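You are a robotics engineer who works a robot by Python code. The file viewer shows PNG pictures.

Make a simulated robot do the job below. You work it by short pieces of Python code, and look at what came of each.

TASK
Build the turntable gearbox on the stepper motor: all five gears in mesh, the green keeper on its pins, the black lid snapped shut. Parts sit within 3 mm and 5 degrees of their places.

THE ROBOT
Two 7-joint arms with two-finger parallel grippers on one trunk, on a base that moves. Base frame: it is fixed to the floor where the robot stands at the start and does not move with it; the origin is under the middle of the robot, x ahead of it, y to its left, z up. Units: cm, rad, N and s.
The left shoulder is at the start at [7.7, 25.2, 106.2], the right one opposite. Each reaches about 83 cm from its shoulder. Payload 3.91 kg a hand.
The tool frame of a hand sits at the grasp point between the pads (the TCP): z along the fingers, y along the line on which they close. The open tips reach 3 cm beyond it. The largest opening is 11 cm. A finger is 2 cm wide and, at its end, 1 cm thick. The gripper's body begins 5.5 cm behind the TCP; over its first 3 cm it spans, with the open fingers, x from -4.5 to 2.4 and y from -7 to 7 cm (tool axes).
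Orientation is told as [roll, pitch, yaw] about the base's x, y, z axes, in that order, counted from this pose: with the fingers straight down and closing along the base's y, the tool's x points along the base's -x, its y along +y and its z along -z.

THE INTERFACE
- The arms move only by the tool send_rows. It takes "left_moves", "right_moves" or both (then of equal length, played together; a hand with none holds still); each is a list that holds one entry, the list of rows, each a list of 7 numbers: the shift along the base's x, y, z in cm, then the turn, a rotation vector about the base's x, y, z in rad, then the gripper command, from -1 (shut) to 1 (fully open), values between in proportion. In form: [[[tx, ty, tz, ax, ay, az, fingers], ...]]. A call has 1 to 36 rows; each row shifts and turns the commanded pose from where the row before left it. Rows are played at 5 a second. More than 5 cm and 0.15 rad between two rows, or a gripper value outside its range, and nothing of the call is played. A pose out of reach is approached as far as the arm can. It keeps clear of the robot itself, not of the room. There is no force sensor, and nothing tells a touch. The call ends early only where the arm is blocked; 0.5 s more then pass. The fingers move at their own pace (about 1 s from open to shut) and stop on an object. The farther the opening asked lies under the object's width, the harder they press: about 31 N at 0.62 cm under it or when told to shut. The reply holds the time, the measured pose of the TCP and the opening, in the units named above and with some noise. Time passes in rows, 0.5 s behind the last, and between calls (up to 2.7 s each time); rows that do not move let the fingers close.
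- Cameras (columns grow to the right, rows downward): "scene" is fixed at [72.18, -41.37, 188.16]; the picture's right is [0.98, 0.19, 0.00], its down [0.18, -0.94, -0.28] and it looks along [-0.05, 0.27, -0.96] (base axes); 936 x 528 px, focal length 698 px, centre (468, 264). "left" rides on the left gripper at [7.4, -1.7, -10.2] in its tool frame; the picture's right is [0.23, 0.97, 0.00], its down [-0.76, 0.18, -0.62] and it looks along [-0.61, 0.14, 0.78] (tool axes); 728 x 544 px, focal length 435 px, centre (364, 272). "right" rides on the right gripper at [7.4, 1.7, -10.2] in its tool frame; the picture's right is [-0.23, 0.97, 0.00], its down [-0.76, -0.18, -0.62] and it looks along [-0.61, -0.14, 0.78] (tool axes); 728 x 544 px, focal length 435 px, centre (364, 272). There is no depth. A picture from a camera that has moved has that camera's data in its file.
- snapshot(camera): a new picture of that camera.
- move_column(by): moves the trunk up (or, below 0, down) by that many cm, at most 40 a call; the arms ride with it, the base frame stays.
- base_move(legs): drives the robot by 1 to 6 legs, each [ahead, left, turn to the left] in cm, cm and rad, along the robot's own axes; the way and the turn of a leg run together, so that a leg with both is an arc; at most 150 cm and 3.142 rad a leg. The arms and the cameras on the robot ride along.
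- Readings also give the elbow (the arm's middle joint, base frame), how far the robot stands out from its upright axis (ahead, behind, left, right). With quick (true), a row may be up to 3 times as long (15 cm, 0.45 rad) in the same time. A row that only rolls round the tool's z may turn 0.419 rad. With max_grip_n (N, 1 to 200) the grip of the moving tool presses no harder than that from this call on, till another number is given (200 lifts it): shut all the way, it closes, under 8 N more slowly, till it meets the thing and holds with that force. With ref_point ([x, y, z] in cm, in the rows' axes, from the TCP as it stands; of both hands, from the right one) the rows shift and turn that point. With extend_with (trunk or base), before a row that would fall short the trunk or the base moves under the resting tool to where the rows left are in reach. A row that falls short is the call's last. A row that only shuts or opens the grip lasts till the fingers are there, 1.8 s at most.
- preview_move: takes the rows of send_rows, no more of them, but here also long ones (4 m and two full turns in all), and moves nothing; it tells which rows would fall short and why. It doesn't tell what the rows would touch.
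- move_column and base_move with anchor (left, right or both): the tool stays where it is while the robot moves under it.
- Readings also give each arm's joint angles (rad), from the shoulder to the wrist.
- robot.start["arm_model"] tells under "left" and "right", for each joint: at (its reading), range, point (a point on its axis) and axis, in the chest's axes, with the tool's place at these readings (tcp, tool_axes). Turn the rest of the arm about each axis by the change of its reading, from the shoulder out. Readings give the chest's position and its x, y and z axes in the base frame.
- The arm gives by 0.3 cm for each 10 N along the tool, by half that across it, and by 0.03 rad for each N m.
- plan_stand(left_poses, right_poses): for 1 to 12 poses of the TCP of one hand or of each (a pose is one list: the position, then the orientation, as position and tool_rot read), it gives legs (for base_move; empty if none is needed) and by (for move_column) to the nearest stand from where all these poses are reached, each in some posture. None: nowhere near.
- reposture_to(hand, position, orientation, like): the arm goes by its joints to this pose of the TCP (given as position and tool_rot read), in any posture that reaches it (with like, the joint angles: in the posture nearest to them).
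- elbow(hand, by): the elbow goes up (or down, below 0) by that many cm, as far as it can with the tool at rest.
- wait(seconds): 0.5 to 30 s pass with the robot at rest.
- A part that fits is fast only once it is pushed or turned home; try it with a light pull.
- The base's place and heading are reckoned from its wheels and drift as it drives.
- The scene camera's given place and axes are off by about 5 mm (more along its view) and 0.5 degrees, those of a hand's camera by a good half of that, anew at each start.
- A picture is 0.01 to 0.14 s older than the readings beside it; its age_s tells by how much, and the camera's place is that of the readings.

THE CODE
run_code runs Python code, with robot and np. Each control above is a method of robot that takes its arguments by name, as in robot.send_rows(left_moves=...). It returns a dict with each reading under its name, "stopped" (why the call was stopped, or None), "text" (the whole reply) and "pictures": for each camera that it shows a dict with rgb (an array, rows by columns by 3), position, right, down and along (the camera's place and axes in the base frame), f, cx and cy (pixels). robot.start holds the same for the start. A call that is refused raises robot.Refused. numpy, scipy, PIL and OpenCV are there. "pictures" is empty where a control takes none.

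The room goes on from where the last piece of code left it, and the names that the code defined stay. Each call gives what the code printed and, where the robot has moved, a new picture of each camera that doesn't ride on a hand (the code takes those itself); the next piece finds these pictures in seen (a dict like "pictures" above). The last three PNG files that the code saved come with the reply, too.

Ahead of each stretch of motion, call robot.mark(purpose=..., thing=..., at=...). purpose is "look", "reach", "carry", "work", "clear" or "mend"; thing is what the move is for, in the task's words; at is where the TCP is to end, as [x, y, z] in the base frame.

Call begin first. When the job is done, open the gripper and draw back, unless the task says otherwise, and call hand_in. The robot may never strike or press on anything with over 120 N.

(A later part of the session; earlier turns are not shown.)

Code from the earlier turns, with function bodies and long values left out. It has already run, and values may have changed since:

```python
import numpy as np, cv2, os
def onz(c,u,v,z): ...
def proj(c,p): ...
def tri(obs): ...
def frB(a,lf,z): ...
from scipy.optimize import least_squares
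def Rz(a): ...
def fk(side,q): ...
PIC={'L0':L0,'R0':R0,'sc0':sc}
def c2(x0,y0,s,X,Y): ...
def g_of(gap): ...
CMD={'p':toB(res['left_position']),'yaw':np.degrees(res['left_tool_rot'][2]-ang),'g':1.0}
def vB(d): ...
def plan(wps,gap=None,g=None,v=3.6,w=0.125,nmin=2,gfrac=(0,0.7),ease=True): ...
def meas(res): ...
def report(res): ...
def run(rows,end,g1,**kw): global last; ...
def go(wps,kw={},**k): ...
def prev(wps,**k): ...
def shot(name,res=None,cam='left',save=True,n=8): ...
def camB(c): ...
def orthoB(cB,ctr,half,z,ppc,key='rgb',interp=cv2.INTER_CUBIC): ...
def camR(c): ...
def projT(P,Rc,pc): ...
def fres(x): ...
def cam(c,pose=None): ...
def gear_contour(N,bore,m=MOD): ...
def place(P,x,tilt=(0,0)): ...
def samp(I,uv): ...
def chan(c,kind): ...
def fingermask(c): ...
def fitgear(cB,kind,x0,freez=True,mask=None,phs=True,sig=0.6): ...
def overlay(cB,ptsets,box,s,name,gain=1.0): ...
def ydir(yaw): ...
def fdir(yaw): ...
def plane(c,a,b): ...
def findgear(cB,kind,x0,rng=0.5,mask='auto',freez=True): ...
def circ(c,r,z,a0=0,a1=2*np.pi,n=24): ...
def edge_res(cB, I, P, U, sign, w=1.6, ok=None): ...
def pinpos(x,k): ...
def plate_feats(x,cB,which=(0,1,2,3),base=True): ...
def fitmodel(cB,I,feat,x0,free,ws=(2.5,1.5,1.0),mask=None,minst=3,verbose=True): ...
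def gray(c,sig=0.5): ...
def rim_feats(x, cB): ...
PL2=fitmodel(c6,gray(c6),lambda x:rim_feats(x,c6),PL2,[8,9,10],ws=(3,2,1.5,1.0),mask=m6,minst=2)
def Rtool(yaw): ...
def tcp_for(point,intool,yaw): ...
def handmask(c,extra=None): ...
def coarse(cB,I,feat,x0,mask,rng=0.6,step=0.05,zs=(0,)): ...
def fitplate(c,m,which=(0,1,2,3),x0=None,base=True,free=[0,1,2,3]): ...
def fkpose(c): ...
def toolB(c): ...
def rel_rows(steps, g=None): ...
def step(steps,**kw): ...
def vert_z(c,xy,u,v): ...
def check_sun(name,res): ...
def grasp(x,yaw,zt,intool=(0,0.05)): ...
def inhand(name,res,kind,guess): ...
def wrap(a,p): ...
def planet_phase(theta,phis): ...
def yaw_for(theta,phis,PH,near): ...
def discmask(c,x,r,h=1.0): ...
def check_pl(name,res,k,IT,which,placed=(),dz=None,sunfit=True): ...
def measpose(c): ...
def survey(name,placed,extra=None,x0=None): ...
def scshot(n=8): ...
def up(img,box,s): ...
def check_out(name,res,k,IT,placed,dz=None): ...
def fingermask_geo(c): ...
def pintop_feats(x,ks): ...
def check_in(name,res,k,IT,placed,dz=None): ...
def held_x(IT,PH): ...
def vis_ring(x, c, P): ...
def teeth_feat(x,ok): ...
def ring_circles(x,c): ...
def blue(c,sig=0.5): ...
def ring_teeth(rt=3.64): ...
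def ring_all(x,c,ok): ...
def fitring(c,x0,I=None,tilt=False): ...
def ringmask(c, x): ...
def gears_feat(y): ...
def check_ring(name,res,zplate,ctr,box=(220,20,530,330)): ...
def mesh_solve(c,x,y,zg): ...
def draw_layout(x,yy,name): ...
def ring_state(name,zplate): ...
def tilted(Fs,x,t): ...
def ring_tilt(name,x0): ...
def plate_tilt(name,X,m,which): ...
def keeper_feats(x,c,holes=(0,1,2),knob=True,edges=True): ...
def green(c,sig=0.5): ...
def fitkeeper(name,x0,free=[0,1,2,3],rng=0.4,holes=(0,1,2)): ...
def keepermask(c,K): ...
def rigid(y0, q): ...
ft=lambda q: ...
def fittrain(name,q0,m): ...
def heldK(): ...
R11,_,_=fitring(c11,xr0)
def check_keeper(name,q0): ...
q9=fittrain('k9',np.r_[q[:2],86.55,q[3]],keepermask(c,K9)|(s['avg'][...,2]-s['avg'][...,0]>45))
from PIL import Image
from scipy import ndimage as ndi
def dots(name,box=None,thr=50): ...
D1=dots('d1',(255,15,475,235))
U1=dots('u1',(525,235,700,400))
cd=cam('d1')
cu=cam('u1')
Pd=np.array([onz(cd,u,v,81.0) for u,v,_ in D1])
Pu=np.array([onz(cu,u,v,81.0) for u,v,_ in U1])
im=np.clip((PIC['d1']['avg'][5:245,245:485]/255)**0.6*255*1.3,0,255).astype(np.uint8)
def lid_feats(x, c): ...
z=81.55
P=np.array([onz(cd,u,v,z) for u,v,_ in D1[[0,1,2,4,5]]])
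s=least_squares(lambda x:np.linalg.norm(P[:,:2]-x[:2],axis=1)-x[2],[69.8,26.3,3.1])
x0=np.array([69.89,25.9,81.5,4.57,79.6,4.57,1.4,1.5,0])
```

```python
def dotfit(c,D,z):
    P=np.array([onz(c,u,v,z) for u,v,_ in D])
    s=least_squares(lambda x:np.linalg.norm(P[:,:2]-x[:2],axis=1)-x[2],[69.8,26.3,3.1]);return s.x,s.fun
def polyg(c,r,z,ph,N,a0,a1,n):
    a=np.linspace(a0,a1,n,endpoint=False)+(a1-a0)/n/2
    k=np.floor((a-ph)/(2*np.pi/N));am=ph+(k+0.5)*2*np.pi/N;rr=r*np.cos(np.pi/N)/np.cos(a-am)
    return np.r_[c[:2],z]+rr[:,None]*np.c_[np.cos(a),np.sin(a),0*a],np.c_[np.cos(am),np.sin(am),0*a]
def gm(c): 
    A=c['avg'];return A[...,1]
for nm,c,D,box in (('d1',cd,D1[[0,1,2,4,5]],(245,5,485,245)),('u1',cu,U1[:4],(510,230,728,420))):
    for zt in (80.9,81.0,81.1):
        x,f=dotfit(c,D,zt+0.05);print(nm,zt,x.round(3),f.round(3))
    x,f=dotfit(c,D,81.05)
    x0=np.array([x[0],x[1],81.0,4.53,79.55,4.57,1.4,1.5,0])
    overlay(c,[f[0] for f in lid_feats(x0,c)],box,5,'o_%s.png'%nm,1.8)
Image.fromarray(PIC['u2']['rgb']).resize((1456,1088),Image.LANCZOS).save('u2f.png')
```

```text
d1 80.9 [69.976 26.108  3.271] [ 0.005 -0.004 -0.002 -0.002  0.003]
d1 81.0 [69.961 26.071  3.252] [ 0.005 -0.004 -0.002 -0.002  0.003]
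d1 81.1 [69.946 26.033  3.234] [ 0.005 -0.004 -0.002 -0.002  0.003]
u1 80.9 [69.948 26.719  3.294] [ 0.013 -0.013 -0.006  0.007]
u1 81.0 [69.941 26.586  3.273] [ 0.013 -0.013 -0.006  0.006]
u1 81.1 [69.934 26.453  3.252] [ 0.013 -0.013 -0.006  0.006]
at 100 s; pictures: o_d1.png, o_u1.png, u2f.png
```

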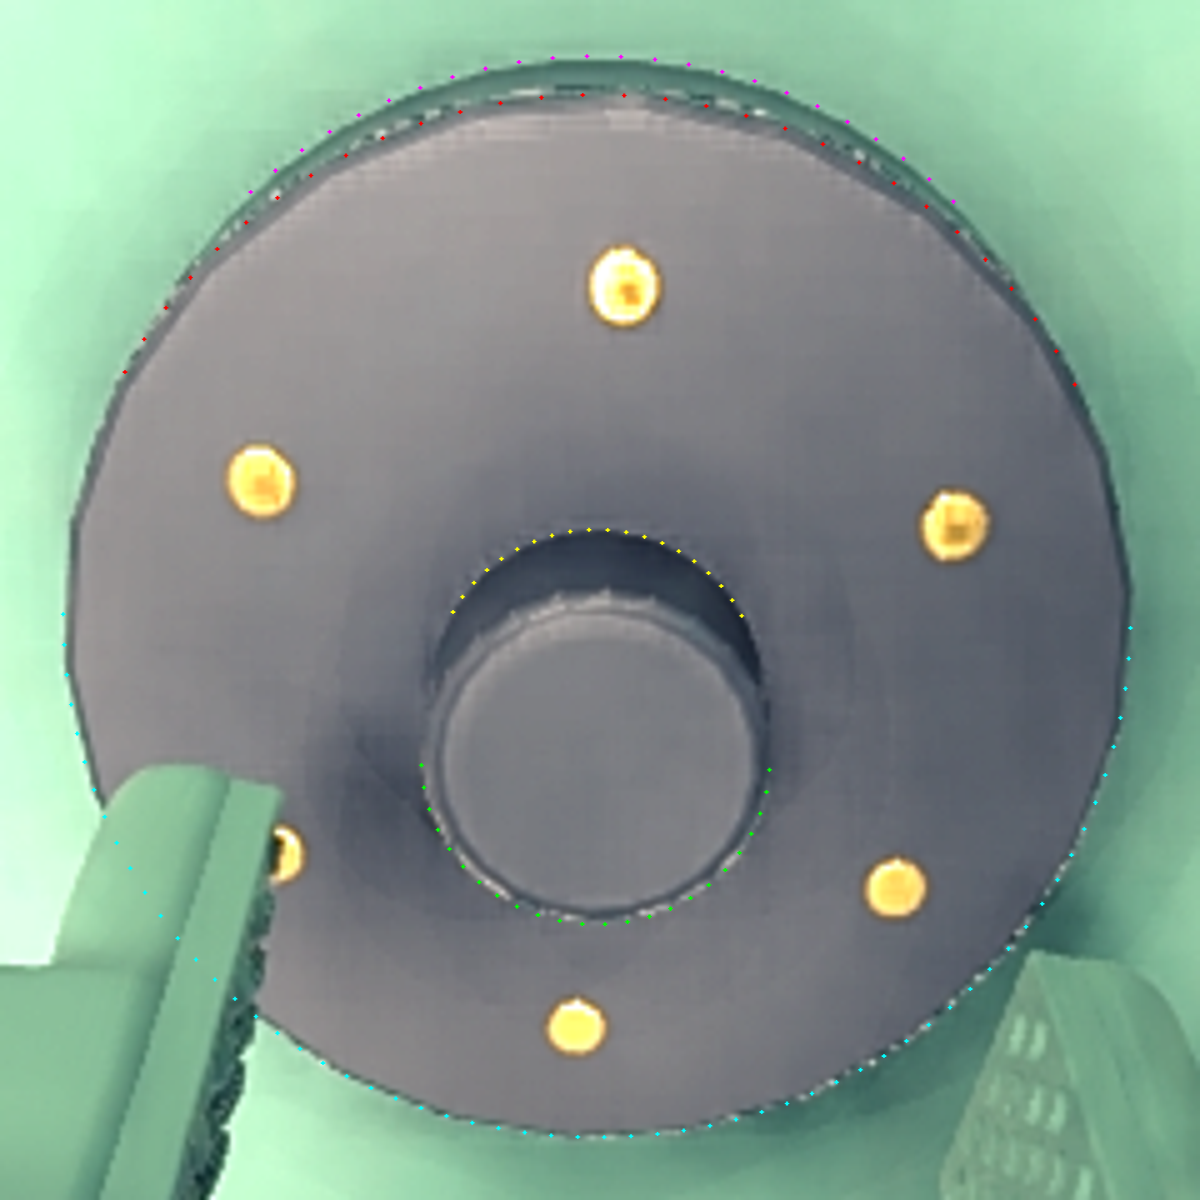

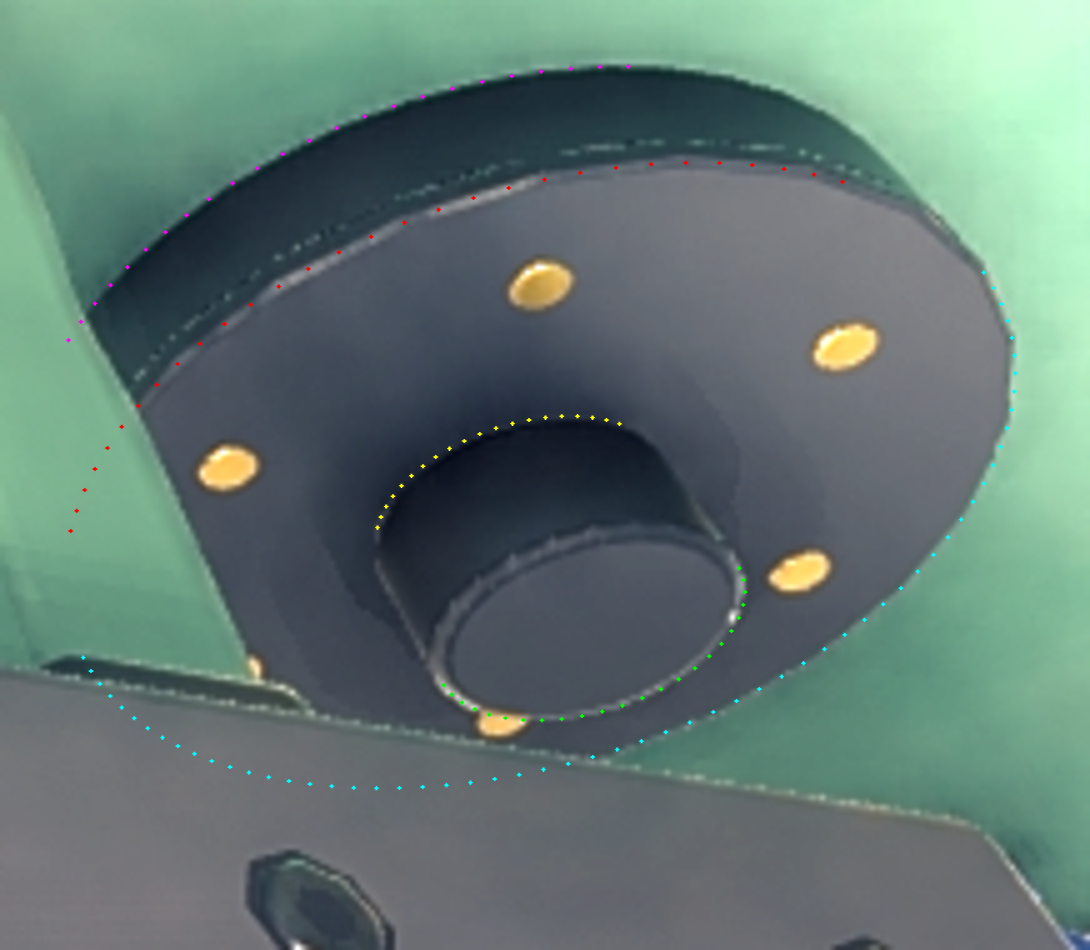

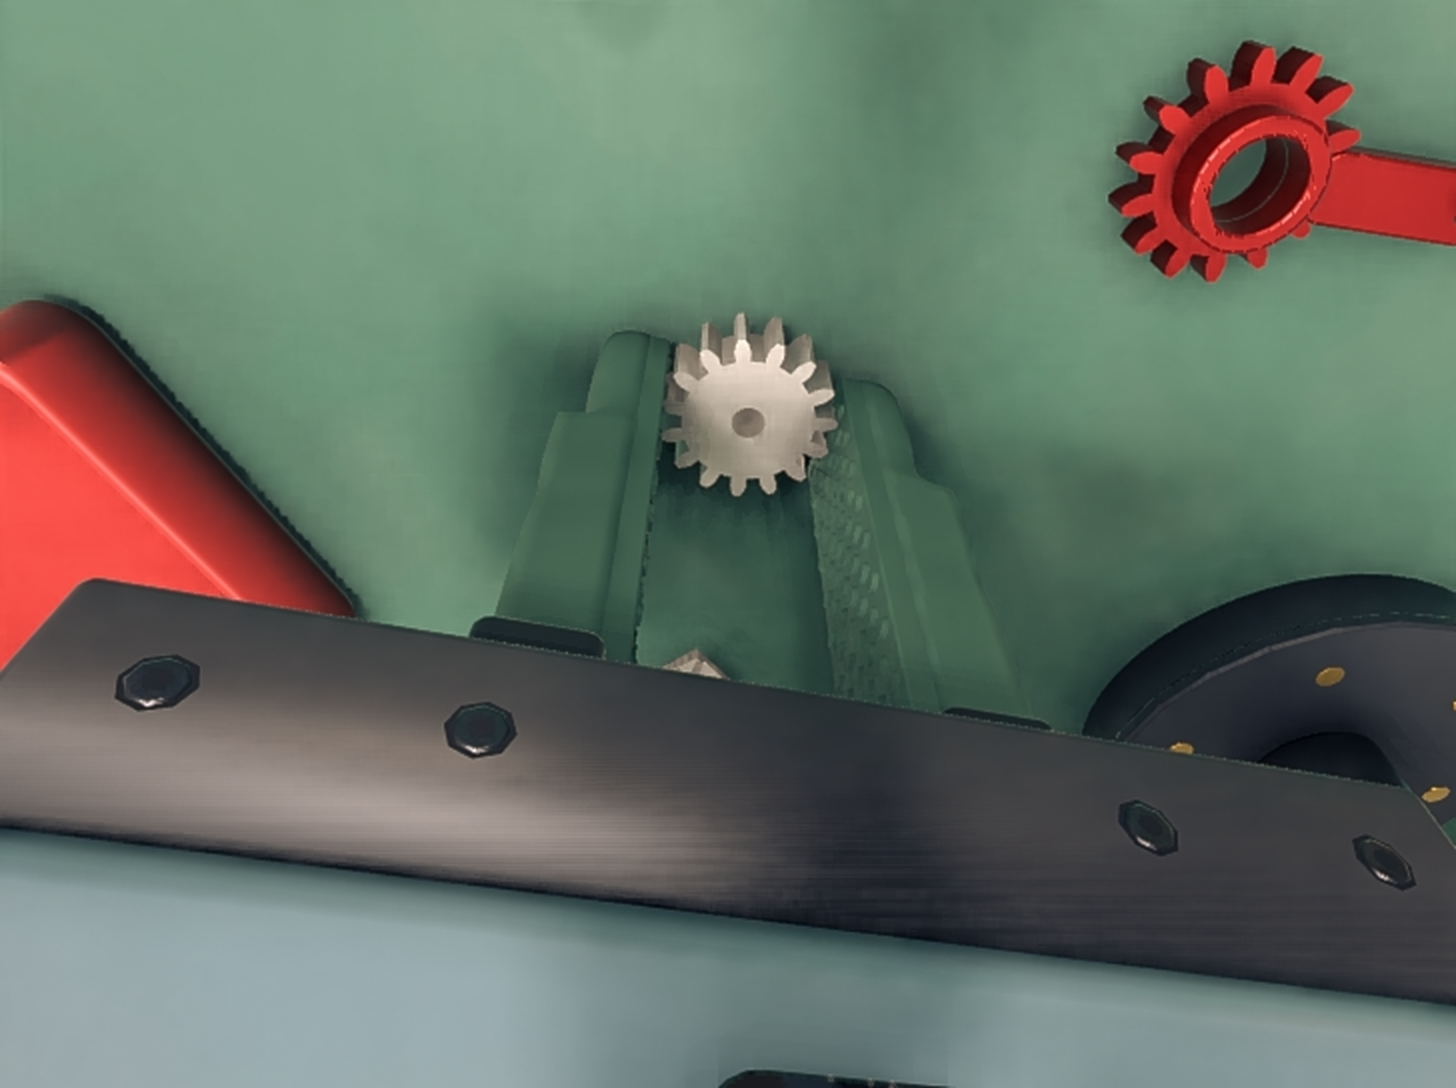

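```python
LX=np.array([69.95,26.05,81.0])
t=tcp_for(LX,[0,0.05,3.5],56.0);print(t)
robot.mark(purpose='reach',thing='black lid',at=[float(v) for v in frB(*t)])
res=grasp(LX,56.0,3.5)
shot('d2',res,save=False)
im=np.clip((PIC['d2']['avg']/255)**0.7*255*1.15,0,255).astype(np.uint8)
Image.fromarray(im).resize((1456,1088),Image.LANCZOS).save('d2f.png')
```

```text
[69.99145188 26.02204035 84.5       ]
t 102.1 stopped None | cmd [69.99 26.02 84.5 ] 56.0 | meas-cmd [-0.04  0.01  0.04] 0.12 rp [0.001, 0.001] gap 2.63
   q [1.669, 1.456, -1.164, 2.32, -1.648, 1.564, -1.044] elbow [ 53.8  52.6 104. ] chest [21.86, -21.83, 106.87] base [18.49, -16.76, -1.005]
at 102 s; pictures: scene, d2f.png
```

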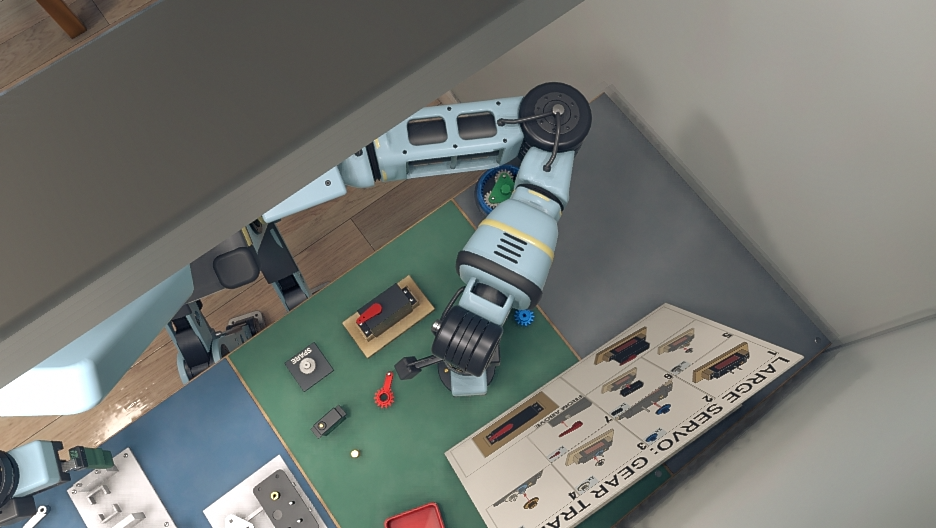

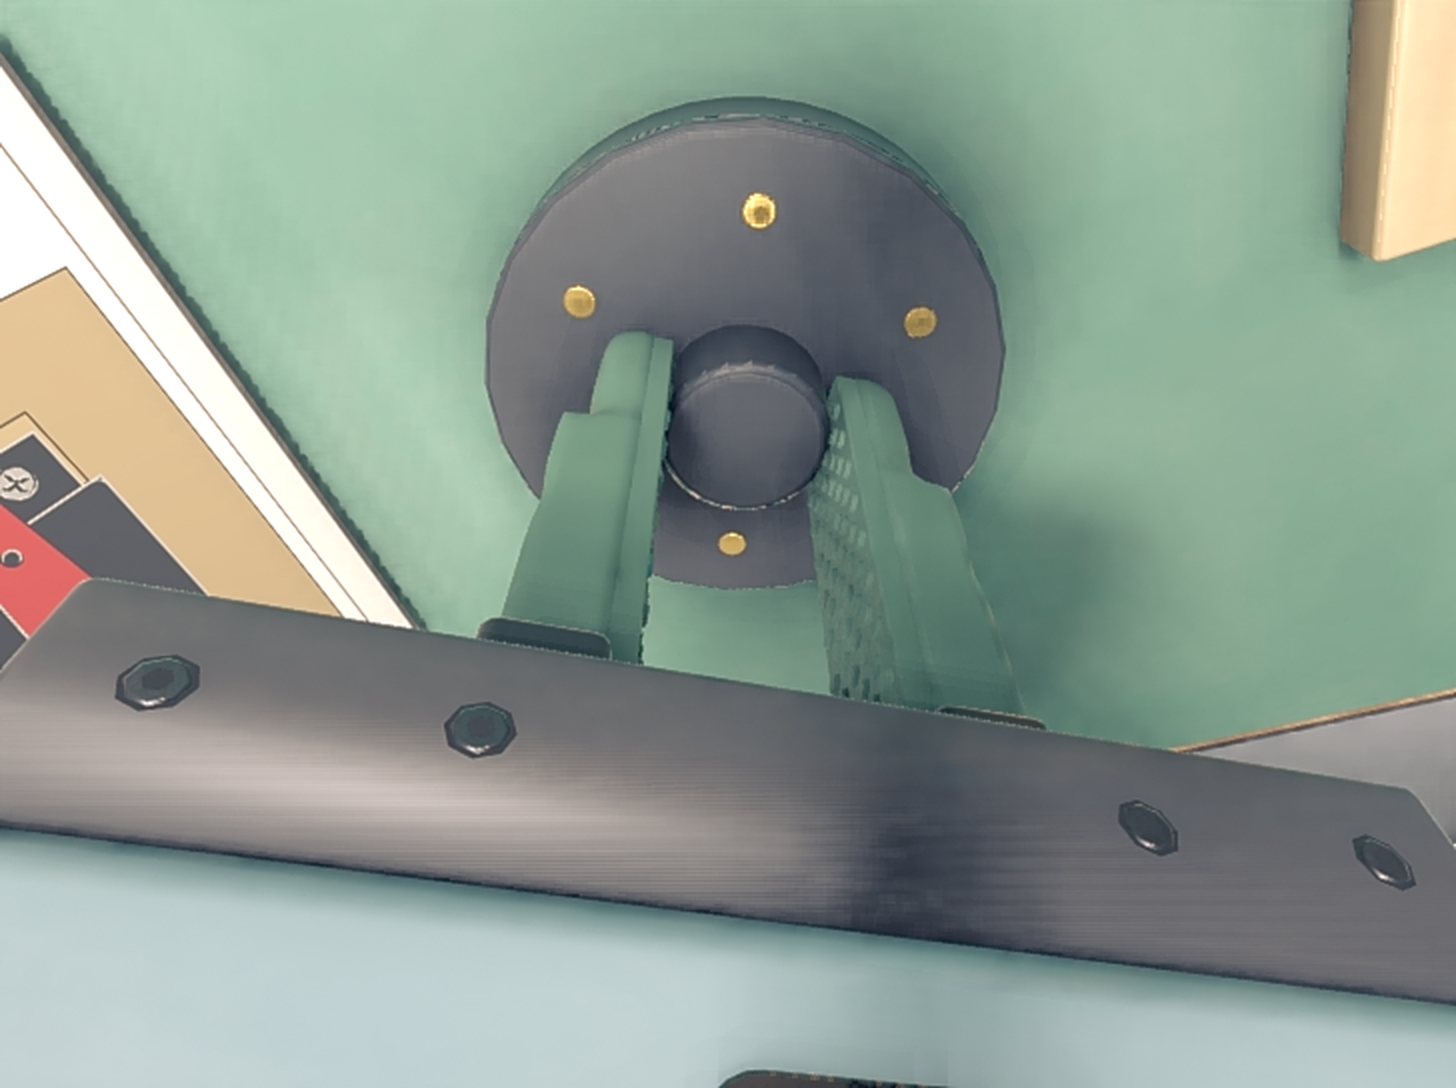

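```python
c2_=cam('d2');D2=dots('d2',(240,40,510,300));print(D2.round(2))
def hexpts(x,r):
    # x: a,l,z,phase,tx,ty
    a=x[3]+np.arange(6)*np.pi/3;P=np.c_[r*np.cos(a),r*np.sin(a),0*a]
    P[:,2]=P[:,0]*x[4]+P[:,1]*x[5]
    return P+x[:3]
def fithex(c,D,x0,r,free=[0,1,2,3],verbose=True):
    x=np.array(x0,float);uv=proj(c,hexpts(x,r));idx=[np.argmin(np.linalg.norm(uv-d[:2],axis=1)) for d in D]
    def f(y):
        xx=x.copy();xx[free]=y;return (proj(c,hexpts(xx,r))[idx]-D[:,:2]).ravel()
    s=least_squares(f,x[free]);x[free]=s.x
    if verbose: print('  res',s.fun.round(2))
    return x
ph=np.arctan2(23.12-26.09,68.6-69.968)
for r in (3.2,3.25):
    print('r',r)
    H1=fithex(cd,D1[[0,1,2,4,5]],[69.96,26.07,81.05,ph,0,0],r);print(H1.round(3))
    H1t=fithex(cd,D1[[0,1,2,4,5]],H1,r,[0,1,2,3,4,5]);print(H1t.round(3))
    H2=fithex(c2_,D2,H1,r);print(H2.round(3),'in tool',(Rtool(56).T@(H2[:3]-CMD['p'])).round(3))
    H2t=fithex(c2_,D2,H2,r,[0,1,2,3,4,5]);print(H2t.round(3),'in tool',(Rtool(56).T@(H2t[:3]-CMD['p'])).round(3))
```

```text
[[379.55 105.43 236.52]
 [289.69 150.7  208.05]
 [460.09 160.93 187.83]
 [366.13 271.88 117.09]]
r 3.2
  res [-0.23  0.05  0.04 -0.01  0.21  0.08  0.07  0.03 -0.09 -0.17]
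[69.912 25.963 81.33  -1.999  0.     0.   ]
  res [-0.13  0.01  0.12  0.03  0.13 -0.04 -0.   -0.02 -0.13  0.01]
[ 6.9913e+01  2.5968e+01  8.1320e+01 -1.9990e+00  8.0000e-03  3.0000e-03]
  res [-0.    0.1  -0.12  0.05  0.16 -0.01 -0.05 -0.19]
[69.92  25.886 81.372 -1.998  0.     0.   ] in tool [ 0.153 -0.016  3.128]
  res [-0.03  0.04  0.02 -0.02  0.04 -0.04 -0.03  0.01]
[ 6.9922e+01  2.5894e+01  8.1358e+01 -1.9980e+00  1.0000e-03  5.0000e-03] in tool [ 0.145 -0.014  3.142]
r 3.25
  res [-0.23  0.05  0.04 -0.01  0.21  0.08  0.07  0.03 -0.09 -0.17]
[69.954 26.068 81.053 -1.999  0.     0.   ]
  res [-0.13  0.01  0.12  0.03  0.13 -0.04 -0.   -0.02 -0.13  0.01]
[ 6.9954e+01  2.6073e+01  8.1043e+01 -1.9990e+00  8.0000e-03  3.0000e-03]
  res [-0.    0.1  -0.12  0.05  0.16 -0.01 -0.05 -0.19]
[69.958 25.996 81.163 -1.998  0.     0.   ] in tool [0.04  0.013 3.337]
  res [-0.03  0.04  0.02 -0.02  0.04 -0.04 -0.03  0.01]
[ 6.9961e+01  2.6004e+01  8.1149e+01 -1.9980e+00  1.0000e-03  5.0000e-03] in tool [0.033 0.015 3.351]
at 102 s; pictures: none, as the robot has not moved
```

```python
RD=3.26
cu2=cam('u2')
H1=fithex(cd,D1[[0,1,2,4,5]],H1,RD);H2=fithex(c2_,D2,H2,RD);HU=fithex(cu,U1[:4],[69.94,26.58,81.05,H1[3],0,0],RD)
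print(H1,H2,HU)
# skirt foot: joint fit of radius and drop below the dots, over three views
views=[(cd,H1,0.65),(c2_,H2,0.8),(cu,HU,0.75)]
def foot(c,H,R,dz,w,a0=0):
    v=c['position'][:2]-H[:2];a=np.arctan2(v[1],v[0])+a0;return circ(H[:2],R,H[2]-dz,a-w,a+w,40)
y=np.array([4.57,1.5])
for w_ in (2.5,1.5,1.0):
    T=[]
    for c,H,w in views:
        P,U=foot(c,H,*y,w);tg,n,st=edge_res(c,c['avg'][...,1],P,U,-1,w_);T.append((tg,n,st>6))
    def f(y): return np.hstack([((proj(c,foot(c,H,*y,w)[0])-tg)*n).sum(1)[ok] for (c,H,w),(tg,n,ok) in zip(views,T)])
    s=least_squares(f,y,loss='soft_l1',f_scale=0.25);y=s.x;print(y,[t[2].sum() for t in T],np.sqrt(np.mean(s.fun**2)))
print(s.fun.round(1))
FOOT=y.copy()
x0=np.array([H2[0],H2[1],H2[2]-0.05,4.55,H2[2]-y[1],y[0],1.4,1.5,0])
overlay(c2_,[f[0] for f in lid_feats(x0,c2_)],(230,35,520,305),4,'o1.png',1.8)
print('in tool',Rtool(56).T@(H2[:3]-CMD['p']))
```

```text
res [-0.23  0.05  0.04 -0.01  0.21  0.08  0.07  0.03 -0.09 -0.17]
  res [-0.    0.1  -0.12  0.05  0.16 -0.01 -0.05 -0.19]
  res [-0.23  0.35  0.22  0.16 -0.05 -0.43  0.07 -0.12]
[69.96184093 26.0891046  80.99813242 -1.99858644  0.          0.        ] [69.96586576 26.01784132 81.1212223  -1.99784522  0.          0.        ] [69.95136121 26.46563332 81.1459867  -1.99381024  0.          0.        ]
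[4.55510762 1.47884617] [np.int64(40), np.int64(40), np.int64(36)] 0.17180951511466558
[4.55531347 1.47763529] [np.int64(40), np.int64(40), np.int64(36)] 0.17190981005912404
[4.55532882 1.47749623] [np.int64(40), np.int64(40), np.int64(36)] 0.1707281448924369
[-0.1 -0.1 -0.2 -0.   0.  -0.  -0.2 -0.1  0.  -0.1 -0.3 -0.2  0.  -0.2
 -0.4  0.1 -0.1 -0.1 -0.3 -0.1 -0.1 -0.2 -0.4 -0.  -0.2 -0.  -0.2 -0.1
  0.1 -0.1 -0.3 -0.1 -0.1 -0.  -0.4 -0.1  0.  -0.1 -0.3 -0.2 -0.  -0.1
  0.2  0.1 -0.1 -0.   0.2  0.1  0.2  0.1  0.1  0.1  0.1  0.3 -0.1  0.1
  0.   0.2 -0.1  0.  -0.   0.2  0.4  0.3 -0.   0.2  0.2  0.   0.3  0.1
  0.1  0.1  0.1  0.1 -0.   0.2  0.1 -0.2  0.   0.1 -0.4 -0.3 -0.3 -0.4
 -0.1 -0.  -0.3 -0.  -0.3 -0.2 -0.1 -0.  -0.1 -0.2  0.   0.1 -0.  -0.1
  0.   0.   0.1  0.   0.2  0.  -0.   0.   0.1  0.1  0.   0.1  0.  -0.1
  0.1  0.1 -0.1 -0.1]
in tool [0.01778874 0.01886378 3.3787777 ]
at 102 s; pictures: o1.png
```

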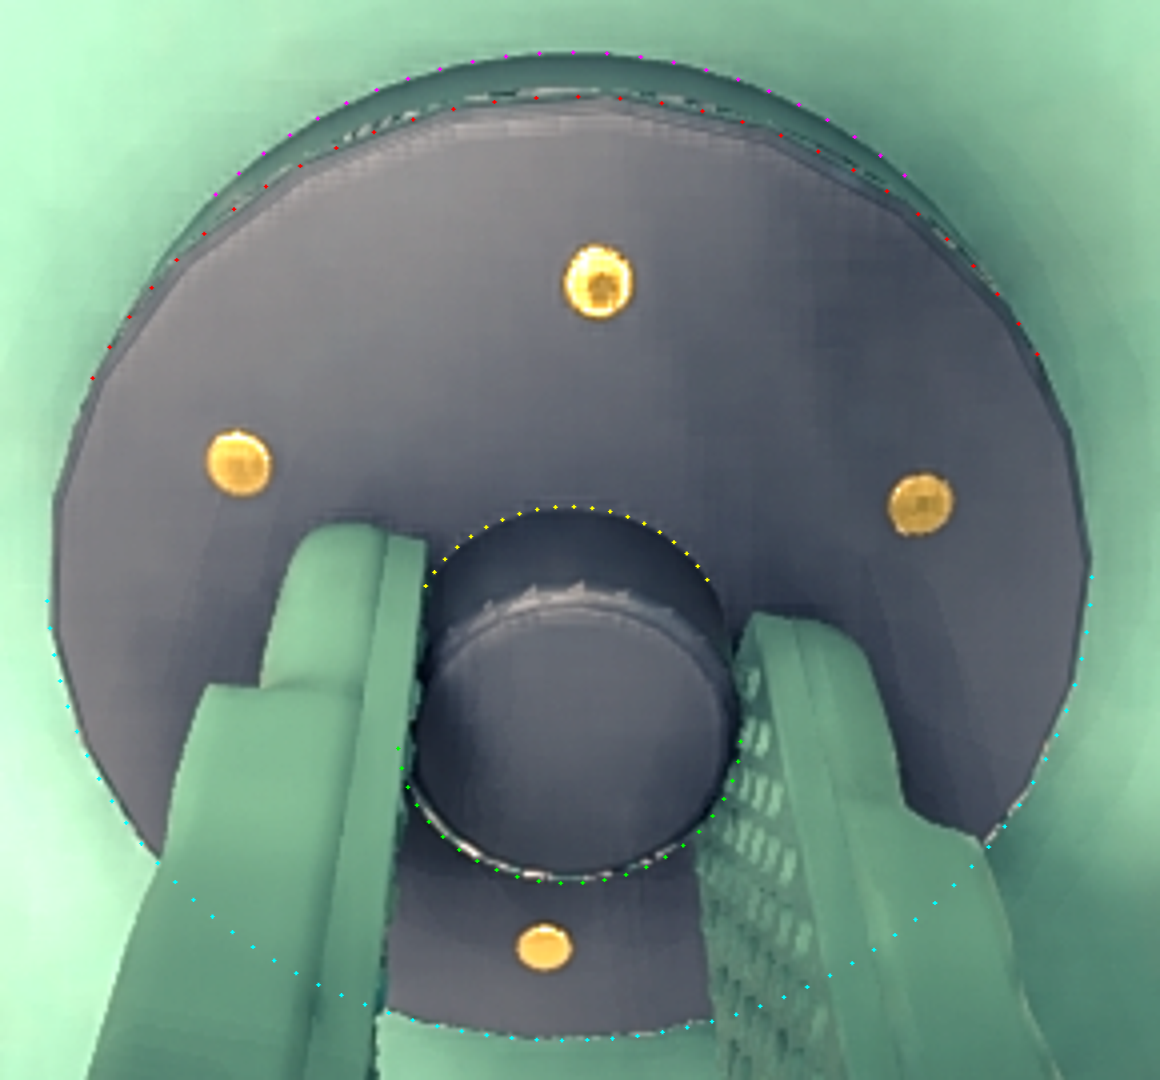

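```python
RD=3.27
H2=fithex(c2_,D2,H2,RD);LIN=Rtool(56).T@(H2[:3]-np.array([69.99145188,26.02204035,84.5]));print('dots in tool',LIN)
FR,FDZ=FOOT*RD/3.26;print(FR,FDZ)
c9=cam('k9');print(q9.round(3));print(np.round(R11,3));print(PL2)
x0=np.array(R11,float).copy();x0[:2]=np.array([52.70,46.99]);x0[2]=86.73
I=blue(c9)
R9,R9t,ok=fitring(c9,x0)
p9=PIC['k9']['cmd']['p'];Hc=p9+Rtool(56.4)@LIN
overlay(c9,[f[0] for f in ring_circles(R9,c9)]+[np.vstack([circ(Hc,FR,Hc[2]-FDZ,n=80)[0],circ(Hc,FR,Hc[2]-0.05,n=80)[0]])],(190,0,560,340),4,'o1.png',1.2)
```

```text
res [-0.    0.1  -0.12  0.05  0.16 -0.01 -0.05 -0.19]
dots in tool [-0.0046811   0.02470632  3.42055996]
4.569302225876569 1.4820284235154397
[52.659 47.008 86.531 -0.808]
[53.005 46.838 86.731  1.075  3.994  0.711  4.22   4.568  0.298 -0.686]
[52.3940137  46.84746037 29.52896843 85.54737445  1.80700337  1.02110006
  0.24861149  0.31115454  4.65469072  4.97827605  0.19142492]
  n 115 / 130 rms 0.22 sd [0.002 0.002 0.006]
  n 274 / 382 rms 0.34 sd [0.002 0.004 0.009 0.019]
by lip [52.719 46.992 86.716  0.25 ] by teeth [52.715 46.977 86.737  0.251]
at 102 s; pictures: o1.png
```

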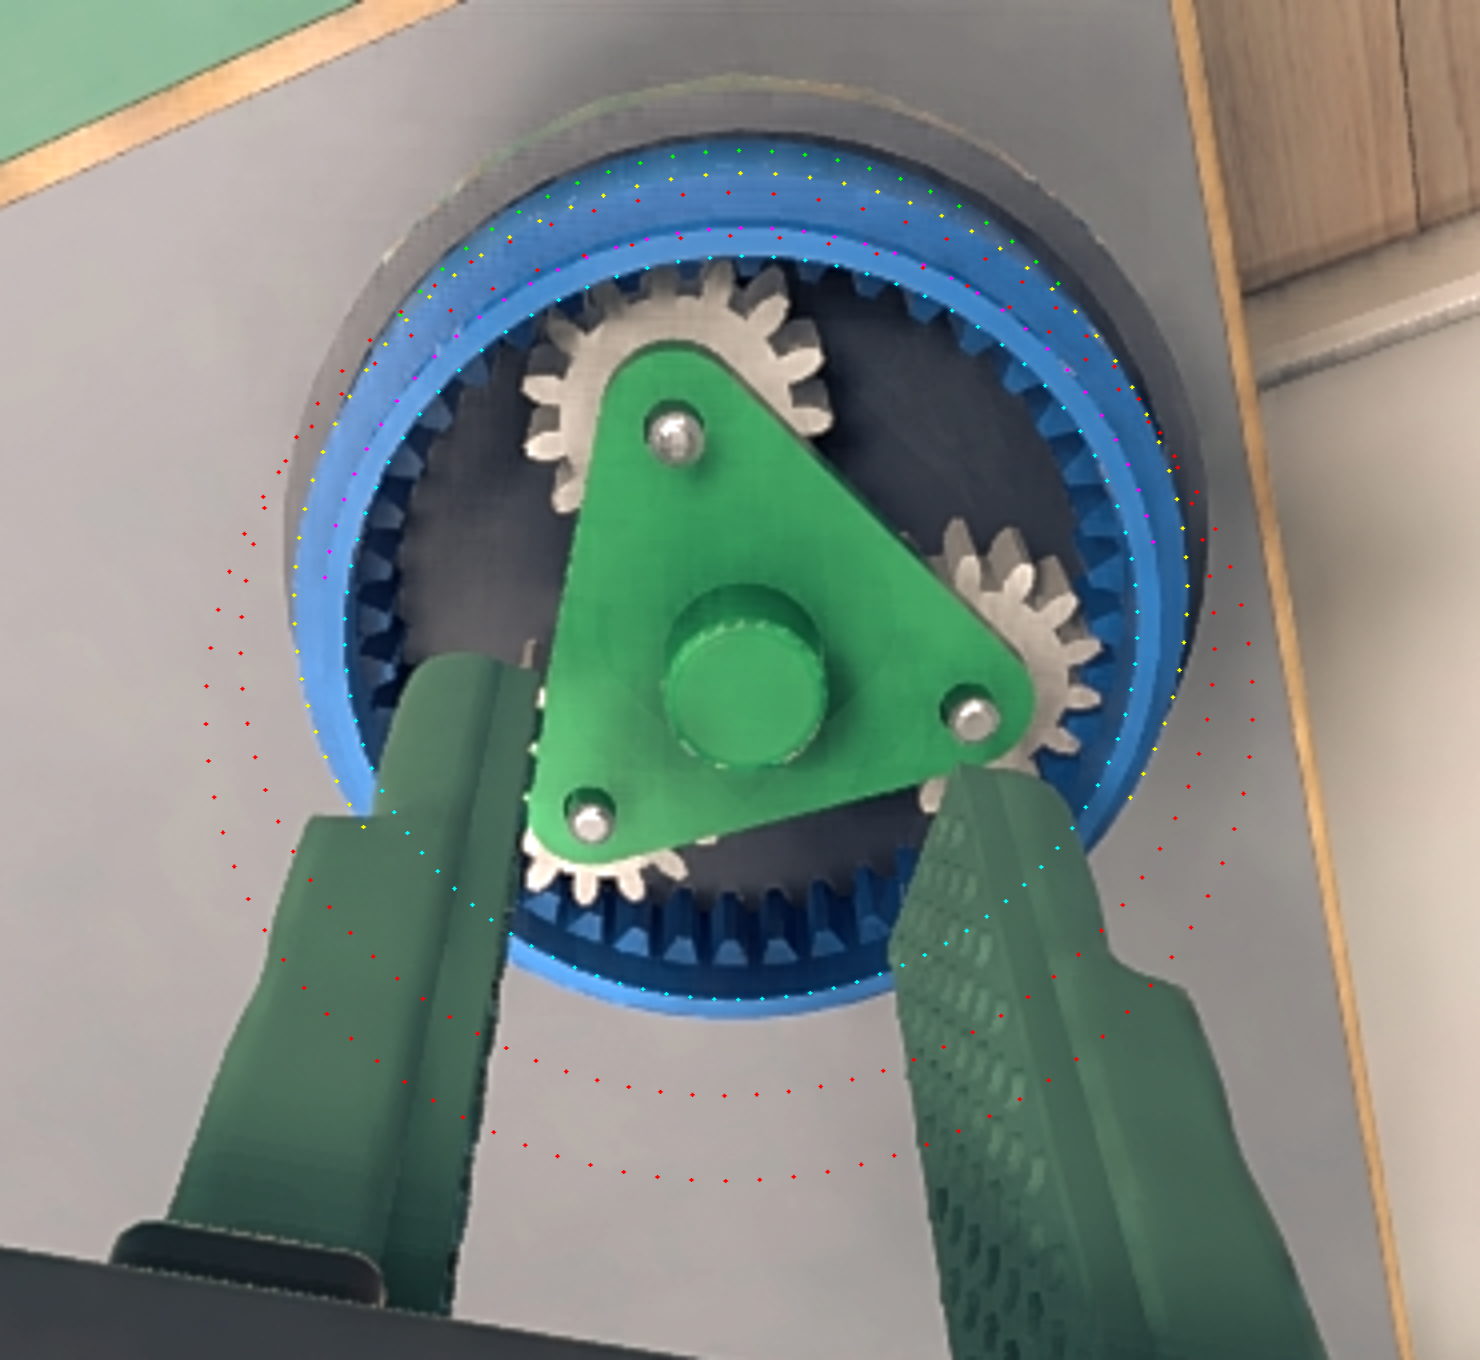

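```python
t=tcp_for([52.717,46.985,90],[LIN[0],LIN[1],0],56.0);print(t)
wps=[(69.6,26.6,87.8,56),(66.0,32.0,93.0,56),(57.5,42.0,94.9,56),(53.3,46.4,94.5,56),(t[0],t[1],93.63,56)]
prev(wps)
robot.mark(purpose='carry',thing='black lid',at=[float(v) for v in frB(t[0],t[1],91.93)])
res=go(wps)
shot('d3',res,save=False)
im=np.clip((PIC['d3']['avg']/255)**0.8*255*1.1,0,255).astype(np.uint8)
Image.fromarray(im).resize((1456,1088),Image.LANCZOS).save('d3f.png')
```

```text
[52.73486483 46.9673036  90.        ]
11 every row is in reach
t 104.8 stopped None | cmd [52.73 46.97 93.63] 56.0 | meas-cmd [ 0.06 -0.01  0.07] 0.12 rp [0.001, 0.001] gap 2.63
   q [2.021, 2.459, -1.276, 2.402, -1.347, 1.655, -1.932] elbow [ 22.4  51.2 109.4] chest [21.86, -21.83, 106.89] base [18.49, -16.76, -1.005]
at 105 s; pictures: scene, d3f.png
```

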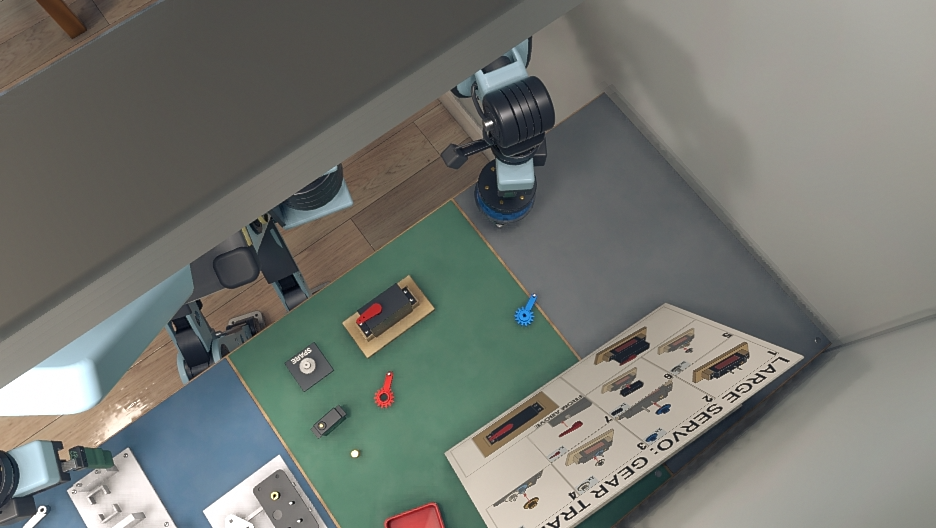

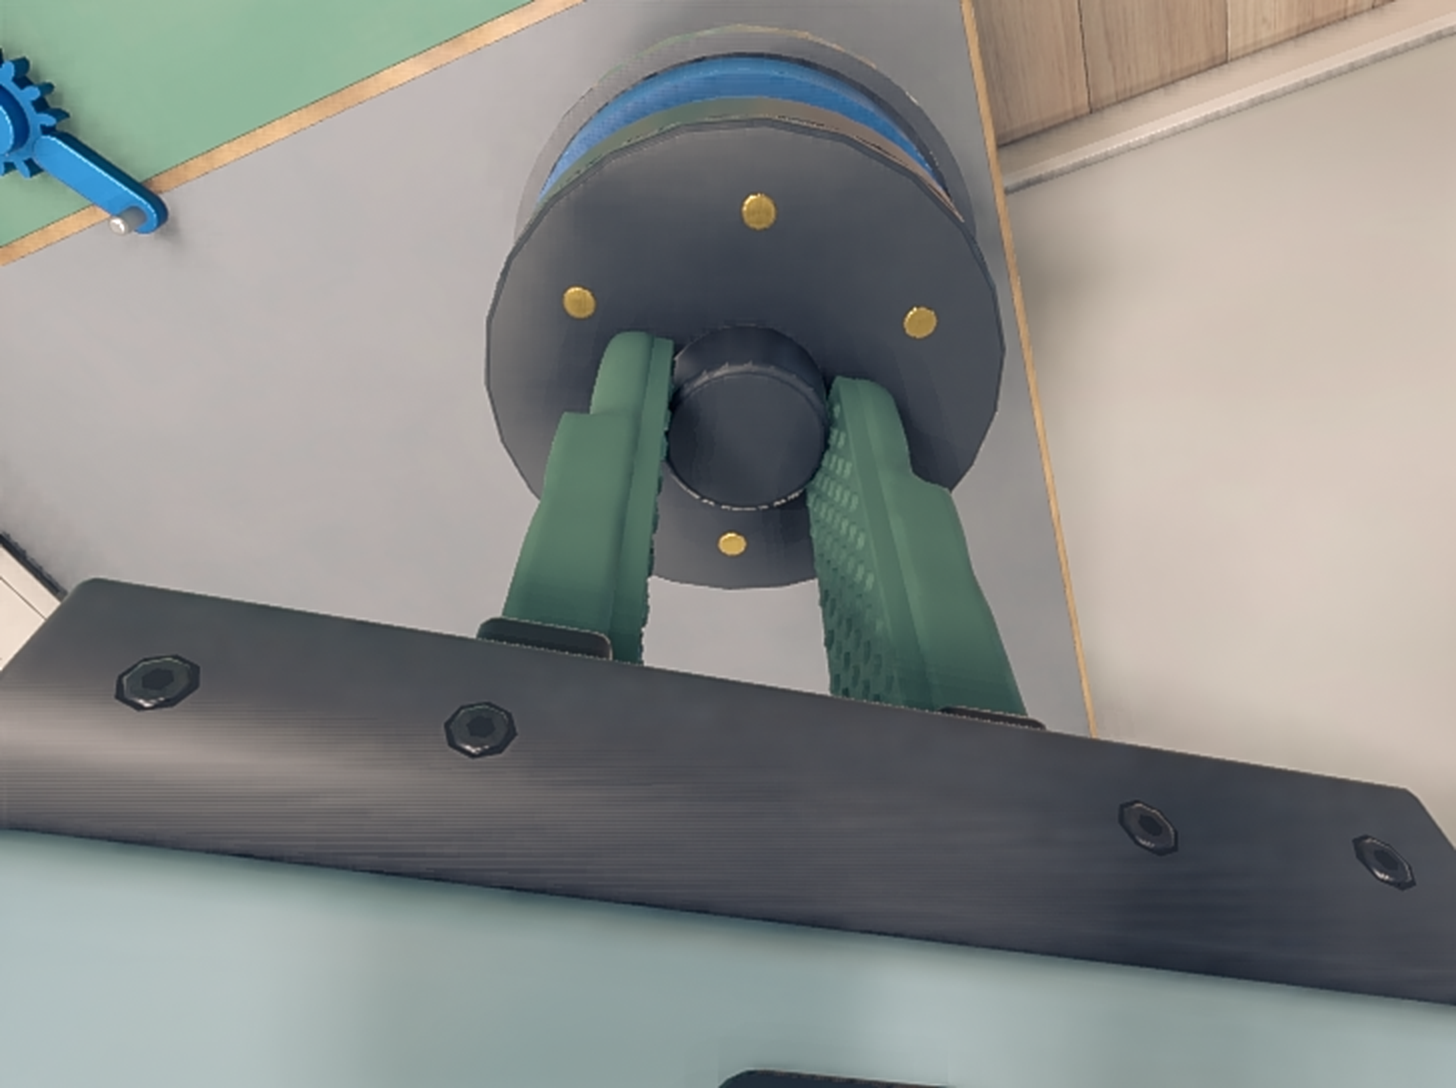

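```python
def near(c,ctr,r,z,w,n=50):
    v=c['position'][:2]-ctr[:2];a=np.arctan2(v[1],v[0]);return circ(ctr[:2],r,z,a-w,a+w,n)
def lidmask(c,H,grow=2):
    m=np.zeros((544,728),np.uint8)
    P=np.vstack([circ(H,FR,H[2]-FDZ,n=80)[0],circ(H,FR,H[2]-0.05,n=80)[0]]);uv=proj(c,P)-0.5
    cv2.fillConvexPoly(m,cv2.convexHull(np.round(uv).astype(np.int32)),1)
    return ndi.binary_dilation(m>0,iterations=grow)
def lidpose(name,free=[0,1,2,3]):
    c=cam(name);D=dots(name,(240,60,510,300),thr=60)
    p=PIC[name]['cmd']['p'];x0=np.r_[p+Rtool(PIC[name]['cmd']['yaw'])@LIN,H2[3],0,0]
    uv=proj(c,hexpts(x0,RD));D=np.array([d for d in D if np.linalg.norm(uv-d[:2],axis=1).min()<12 and d[2]>80])
    H=fithex(c,D,x0,RD,free,verbose=False);print(name,'lid',H.round(3),'in tool',(Rtool(PIC[name]['cmd']['yaw']).T@(H[:3]-p)).round(3),len(D))
    return H
c3=cam('d3');H3=lidpose('d3');m3=lidmask(c3,H3)
def bl(c): A=c['avg'];return A[...,2]-A[...,0]
# ring foot edge (blue to dark) and rim's inner edge
def f_ringfoot(x,c,w=0.95): return [near(c,x,x[3],x[2],w)+(1,)]
def f_rimin(x,c,w=1.15): return [near(c,x,x[3],x[2],w)+(-1,)]
def f_rimout(x,c,w=1.2): return [near(c,x,x[3],x[2],w)+(0,)]
ref={}
for nm,ft,If,r,z in (('foot',f_ringfoot,bl,4.57,85.6),('rimin',f_rimin,lambda c:c['avg'][...,0],4.655,85.79),('rimout',f_rimout,lambda c:c['avg'][...,0],4.978,85.79)):
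    x0=np.array([52.717,46.985,z,r])
    a=fitmodel(c9,If(c9),lambda x:ft(x,c9),x0,[0,1],ws=(3,2,1.5),mask=m3,minst=3)
    b=fitmodel(c3,If(c3),lambda x:ft(x,c3),a,[0,1],ws=(3,2,1.5),mask=m3,minst=3)
    ref[nm]=a;print(nm,a.round(3),b.round(3),'shift',(b-a)[:2].round(3))
    if nm=='foot': bf=b
    if nm=='rimin': bi=b
    if nm=='rimout': bo=b
overlay(c3,[f_ringfoot(bf,c3)[0][0],f_rimin(bi,c3)[0][0],f_rimout(bo,c3)[0][0],near(c3,H3,FR,H3[2]-FDZ,1.0)[0]],(245,0,505,140),6,'o1.png',1.3)
```

```text
d3 lid [52.722 46.982 90.221 -1.997  0.     0.   ] in tool [-0.006  0.019  3.409] 4
  n 41 / 50 rms 0.27 sd [0.004 0.002]
  n 46 / 50 rms 0.29 sd [0.003 0.002]
foot [52.726 46.982 85.6    4.57 ] [52.735 46.953 85.6    4.57 ] shift [ 0.009 -0.029]
  n 41 / 50 rms 0.17 sd [0.003 0.002]
  n 47 / 50 rms 0.25 sd [0.003 0.002]
rimin [52.644 46.981 85.79   4.655] [52.653 46.951 85.79   4.655] shift [ 0.009 -0.03 ]
  n 45 / 50 rms 0.32 sd [0.003 0.002]
  n 42 / 50 rms 0.37 sd [0.003 0.003]
rimout [52.64  46.976 85.79   4.978] [52.652 46.943 85.79   4.978] shift [ 0.013 -0.033]
at 105 s; pictures: o1.png
```

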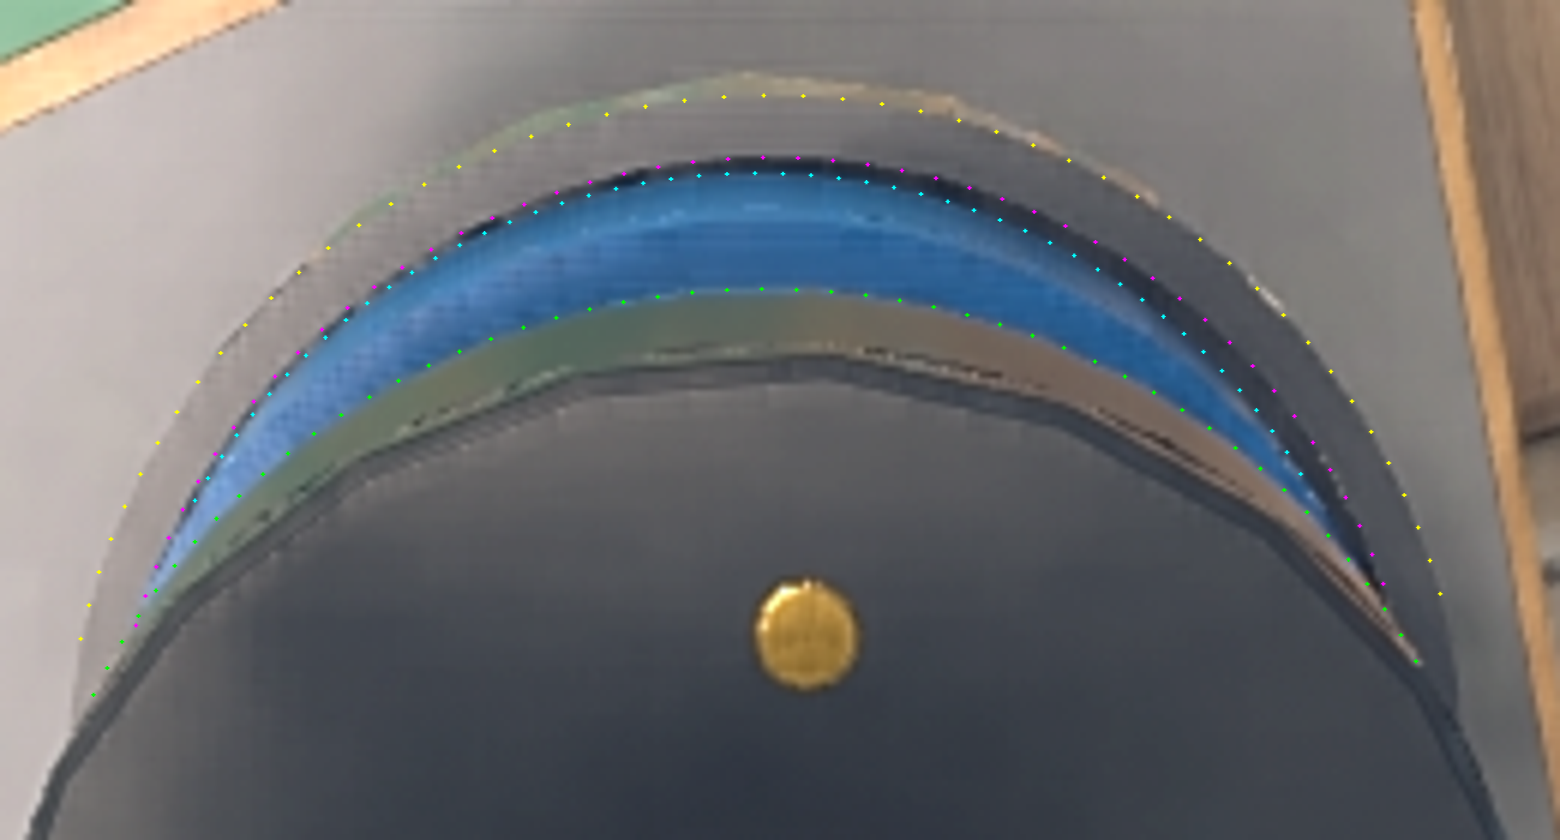

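```python
def ringpose(name,H):
    c=cam(name);m=lidmask(c,H);out=[]
    for nm,ft,If in (('foot',f_ringfoot,bl),('rimin',f_rimin,lambda c:c['avg'][...,0])):
        a=ref[nm];w=0.8 if nm=='foot' else 0.95
        b=fitmodel(c,If(c),lambda x:ft(x,c,w),a+[0.01,-0.03,0,0],[0,1],ws=(3,2,1.5),mask=m,minst=3)
        out.append(R9[:2]+(b-a)[:2]);print(nm,out[-1].round(3),'minus lid',(out[-1]-H[:2]).round(3))
    return out
res=step([(0.005,-0.025,-0.7,0),(0,0,-0.45,0)])
shot('d4',res,save=False);H4=lidpose('d4');o=ringpose('d4',H4);c4=cam('d4')
overlay(c4,[near(c4,o[0],4.57,85.6,1.0)[0],near(c4,o[0],4.57,87.02,1.0)[0],near(c4,H4,FR,H4[2]-FDZ,1.0)[0]],(245,0,505,140),6,'o1.png',1.3)
```

```text
t 105.5 stopped None | cmd [52.74 46.94 92.48] 56.0 | meas-cmd [0.05 0.03 0.15] 0.12 rp [0.001, 0.001] gap 2.63
   q [2.039, 2.459, -1.326, 2.41, -1.386, 1.637, -1.932] elbow [ 22.3  50.9 109. ] chest [21.82, -21.74, 106.98] base [18.49, -16.76, -1.005]
d4 lid [52.727 46.958 89.071 -1.997  0.     0.   ] in tool [-0.006  0.02   3.409] 4
  n 47 / 50 rms 0.11 sd [0.003 0.002]
foot [52.72  46.922] minus lid [-0.007 -0.036]
  n 49 / 50 rms 0.15 sd [0.003 0.002]
rimin [52.723 46.92 ] minus lid [-0.004 -0.039]
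at 106 s; pictures: scene, o1.png
```

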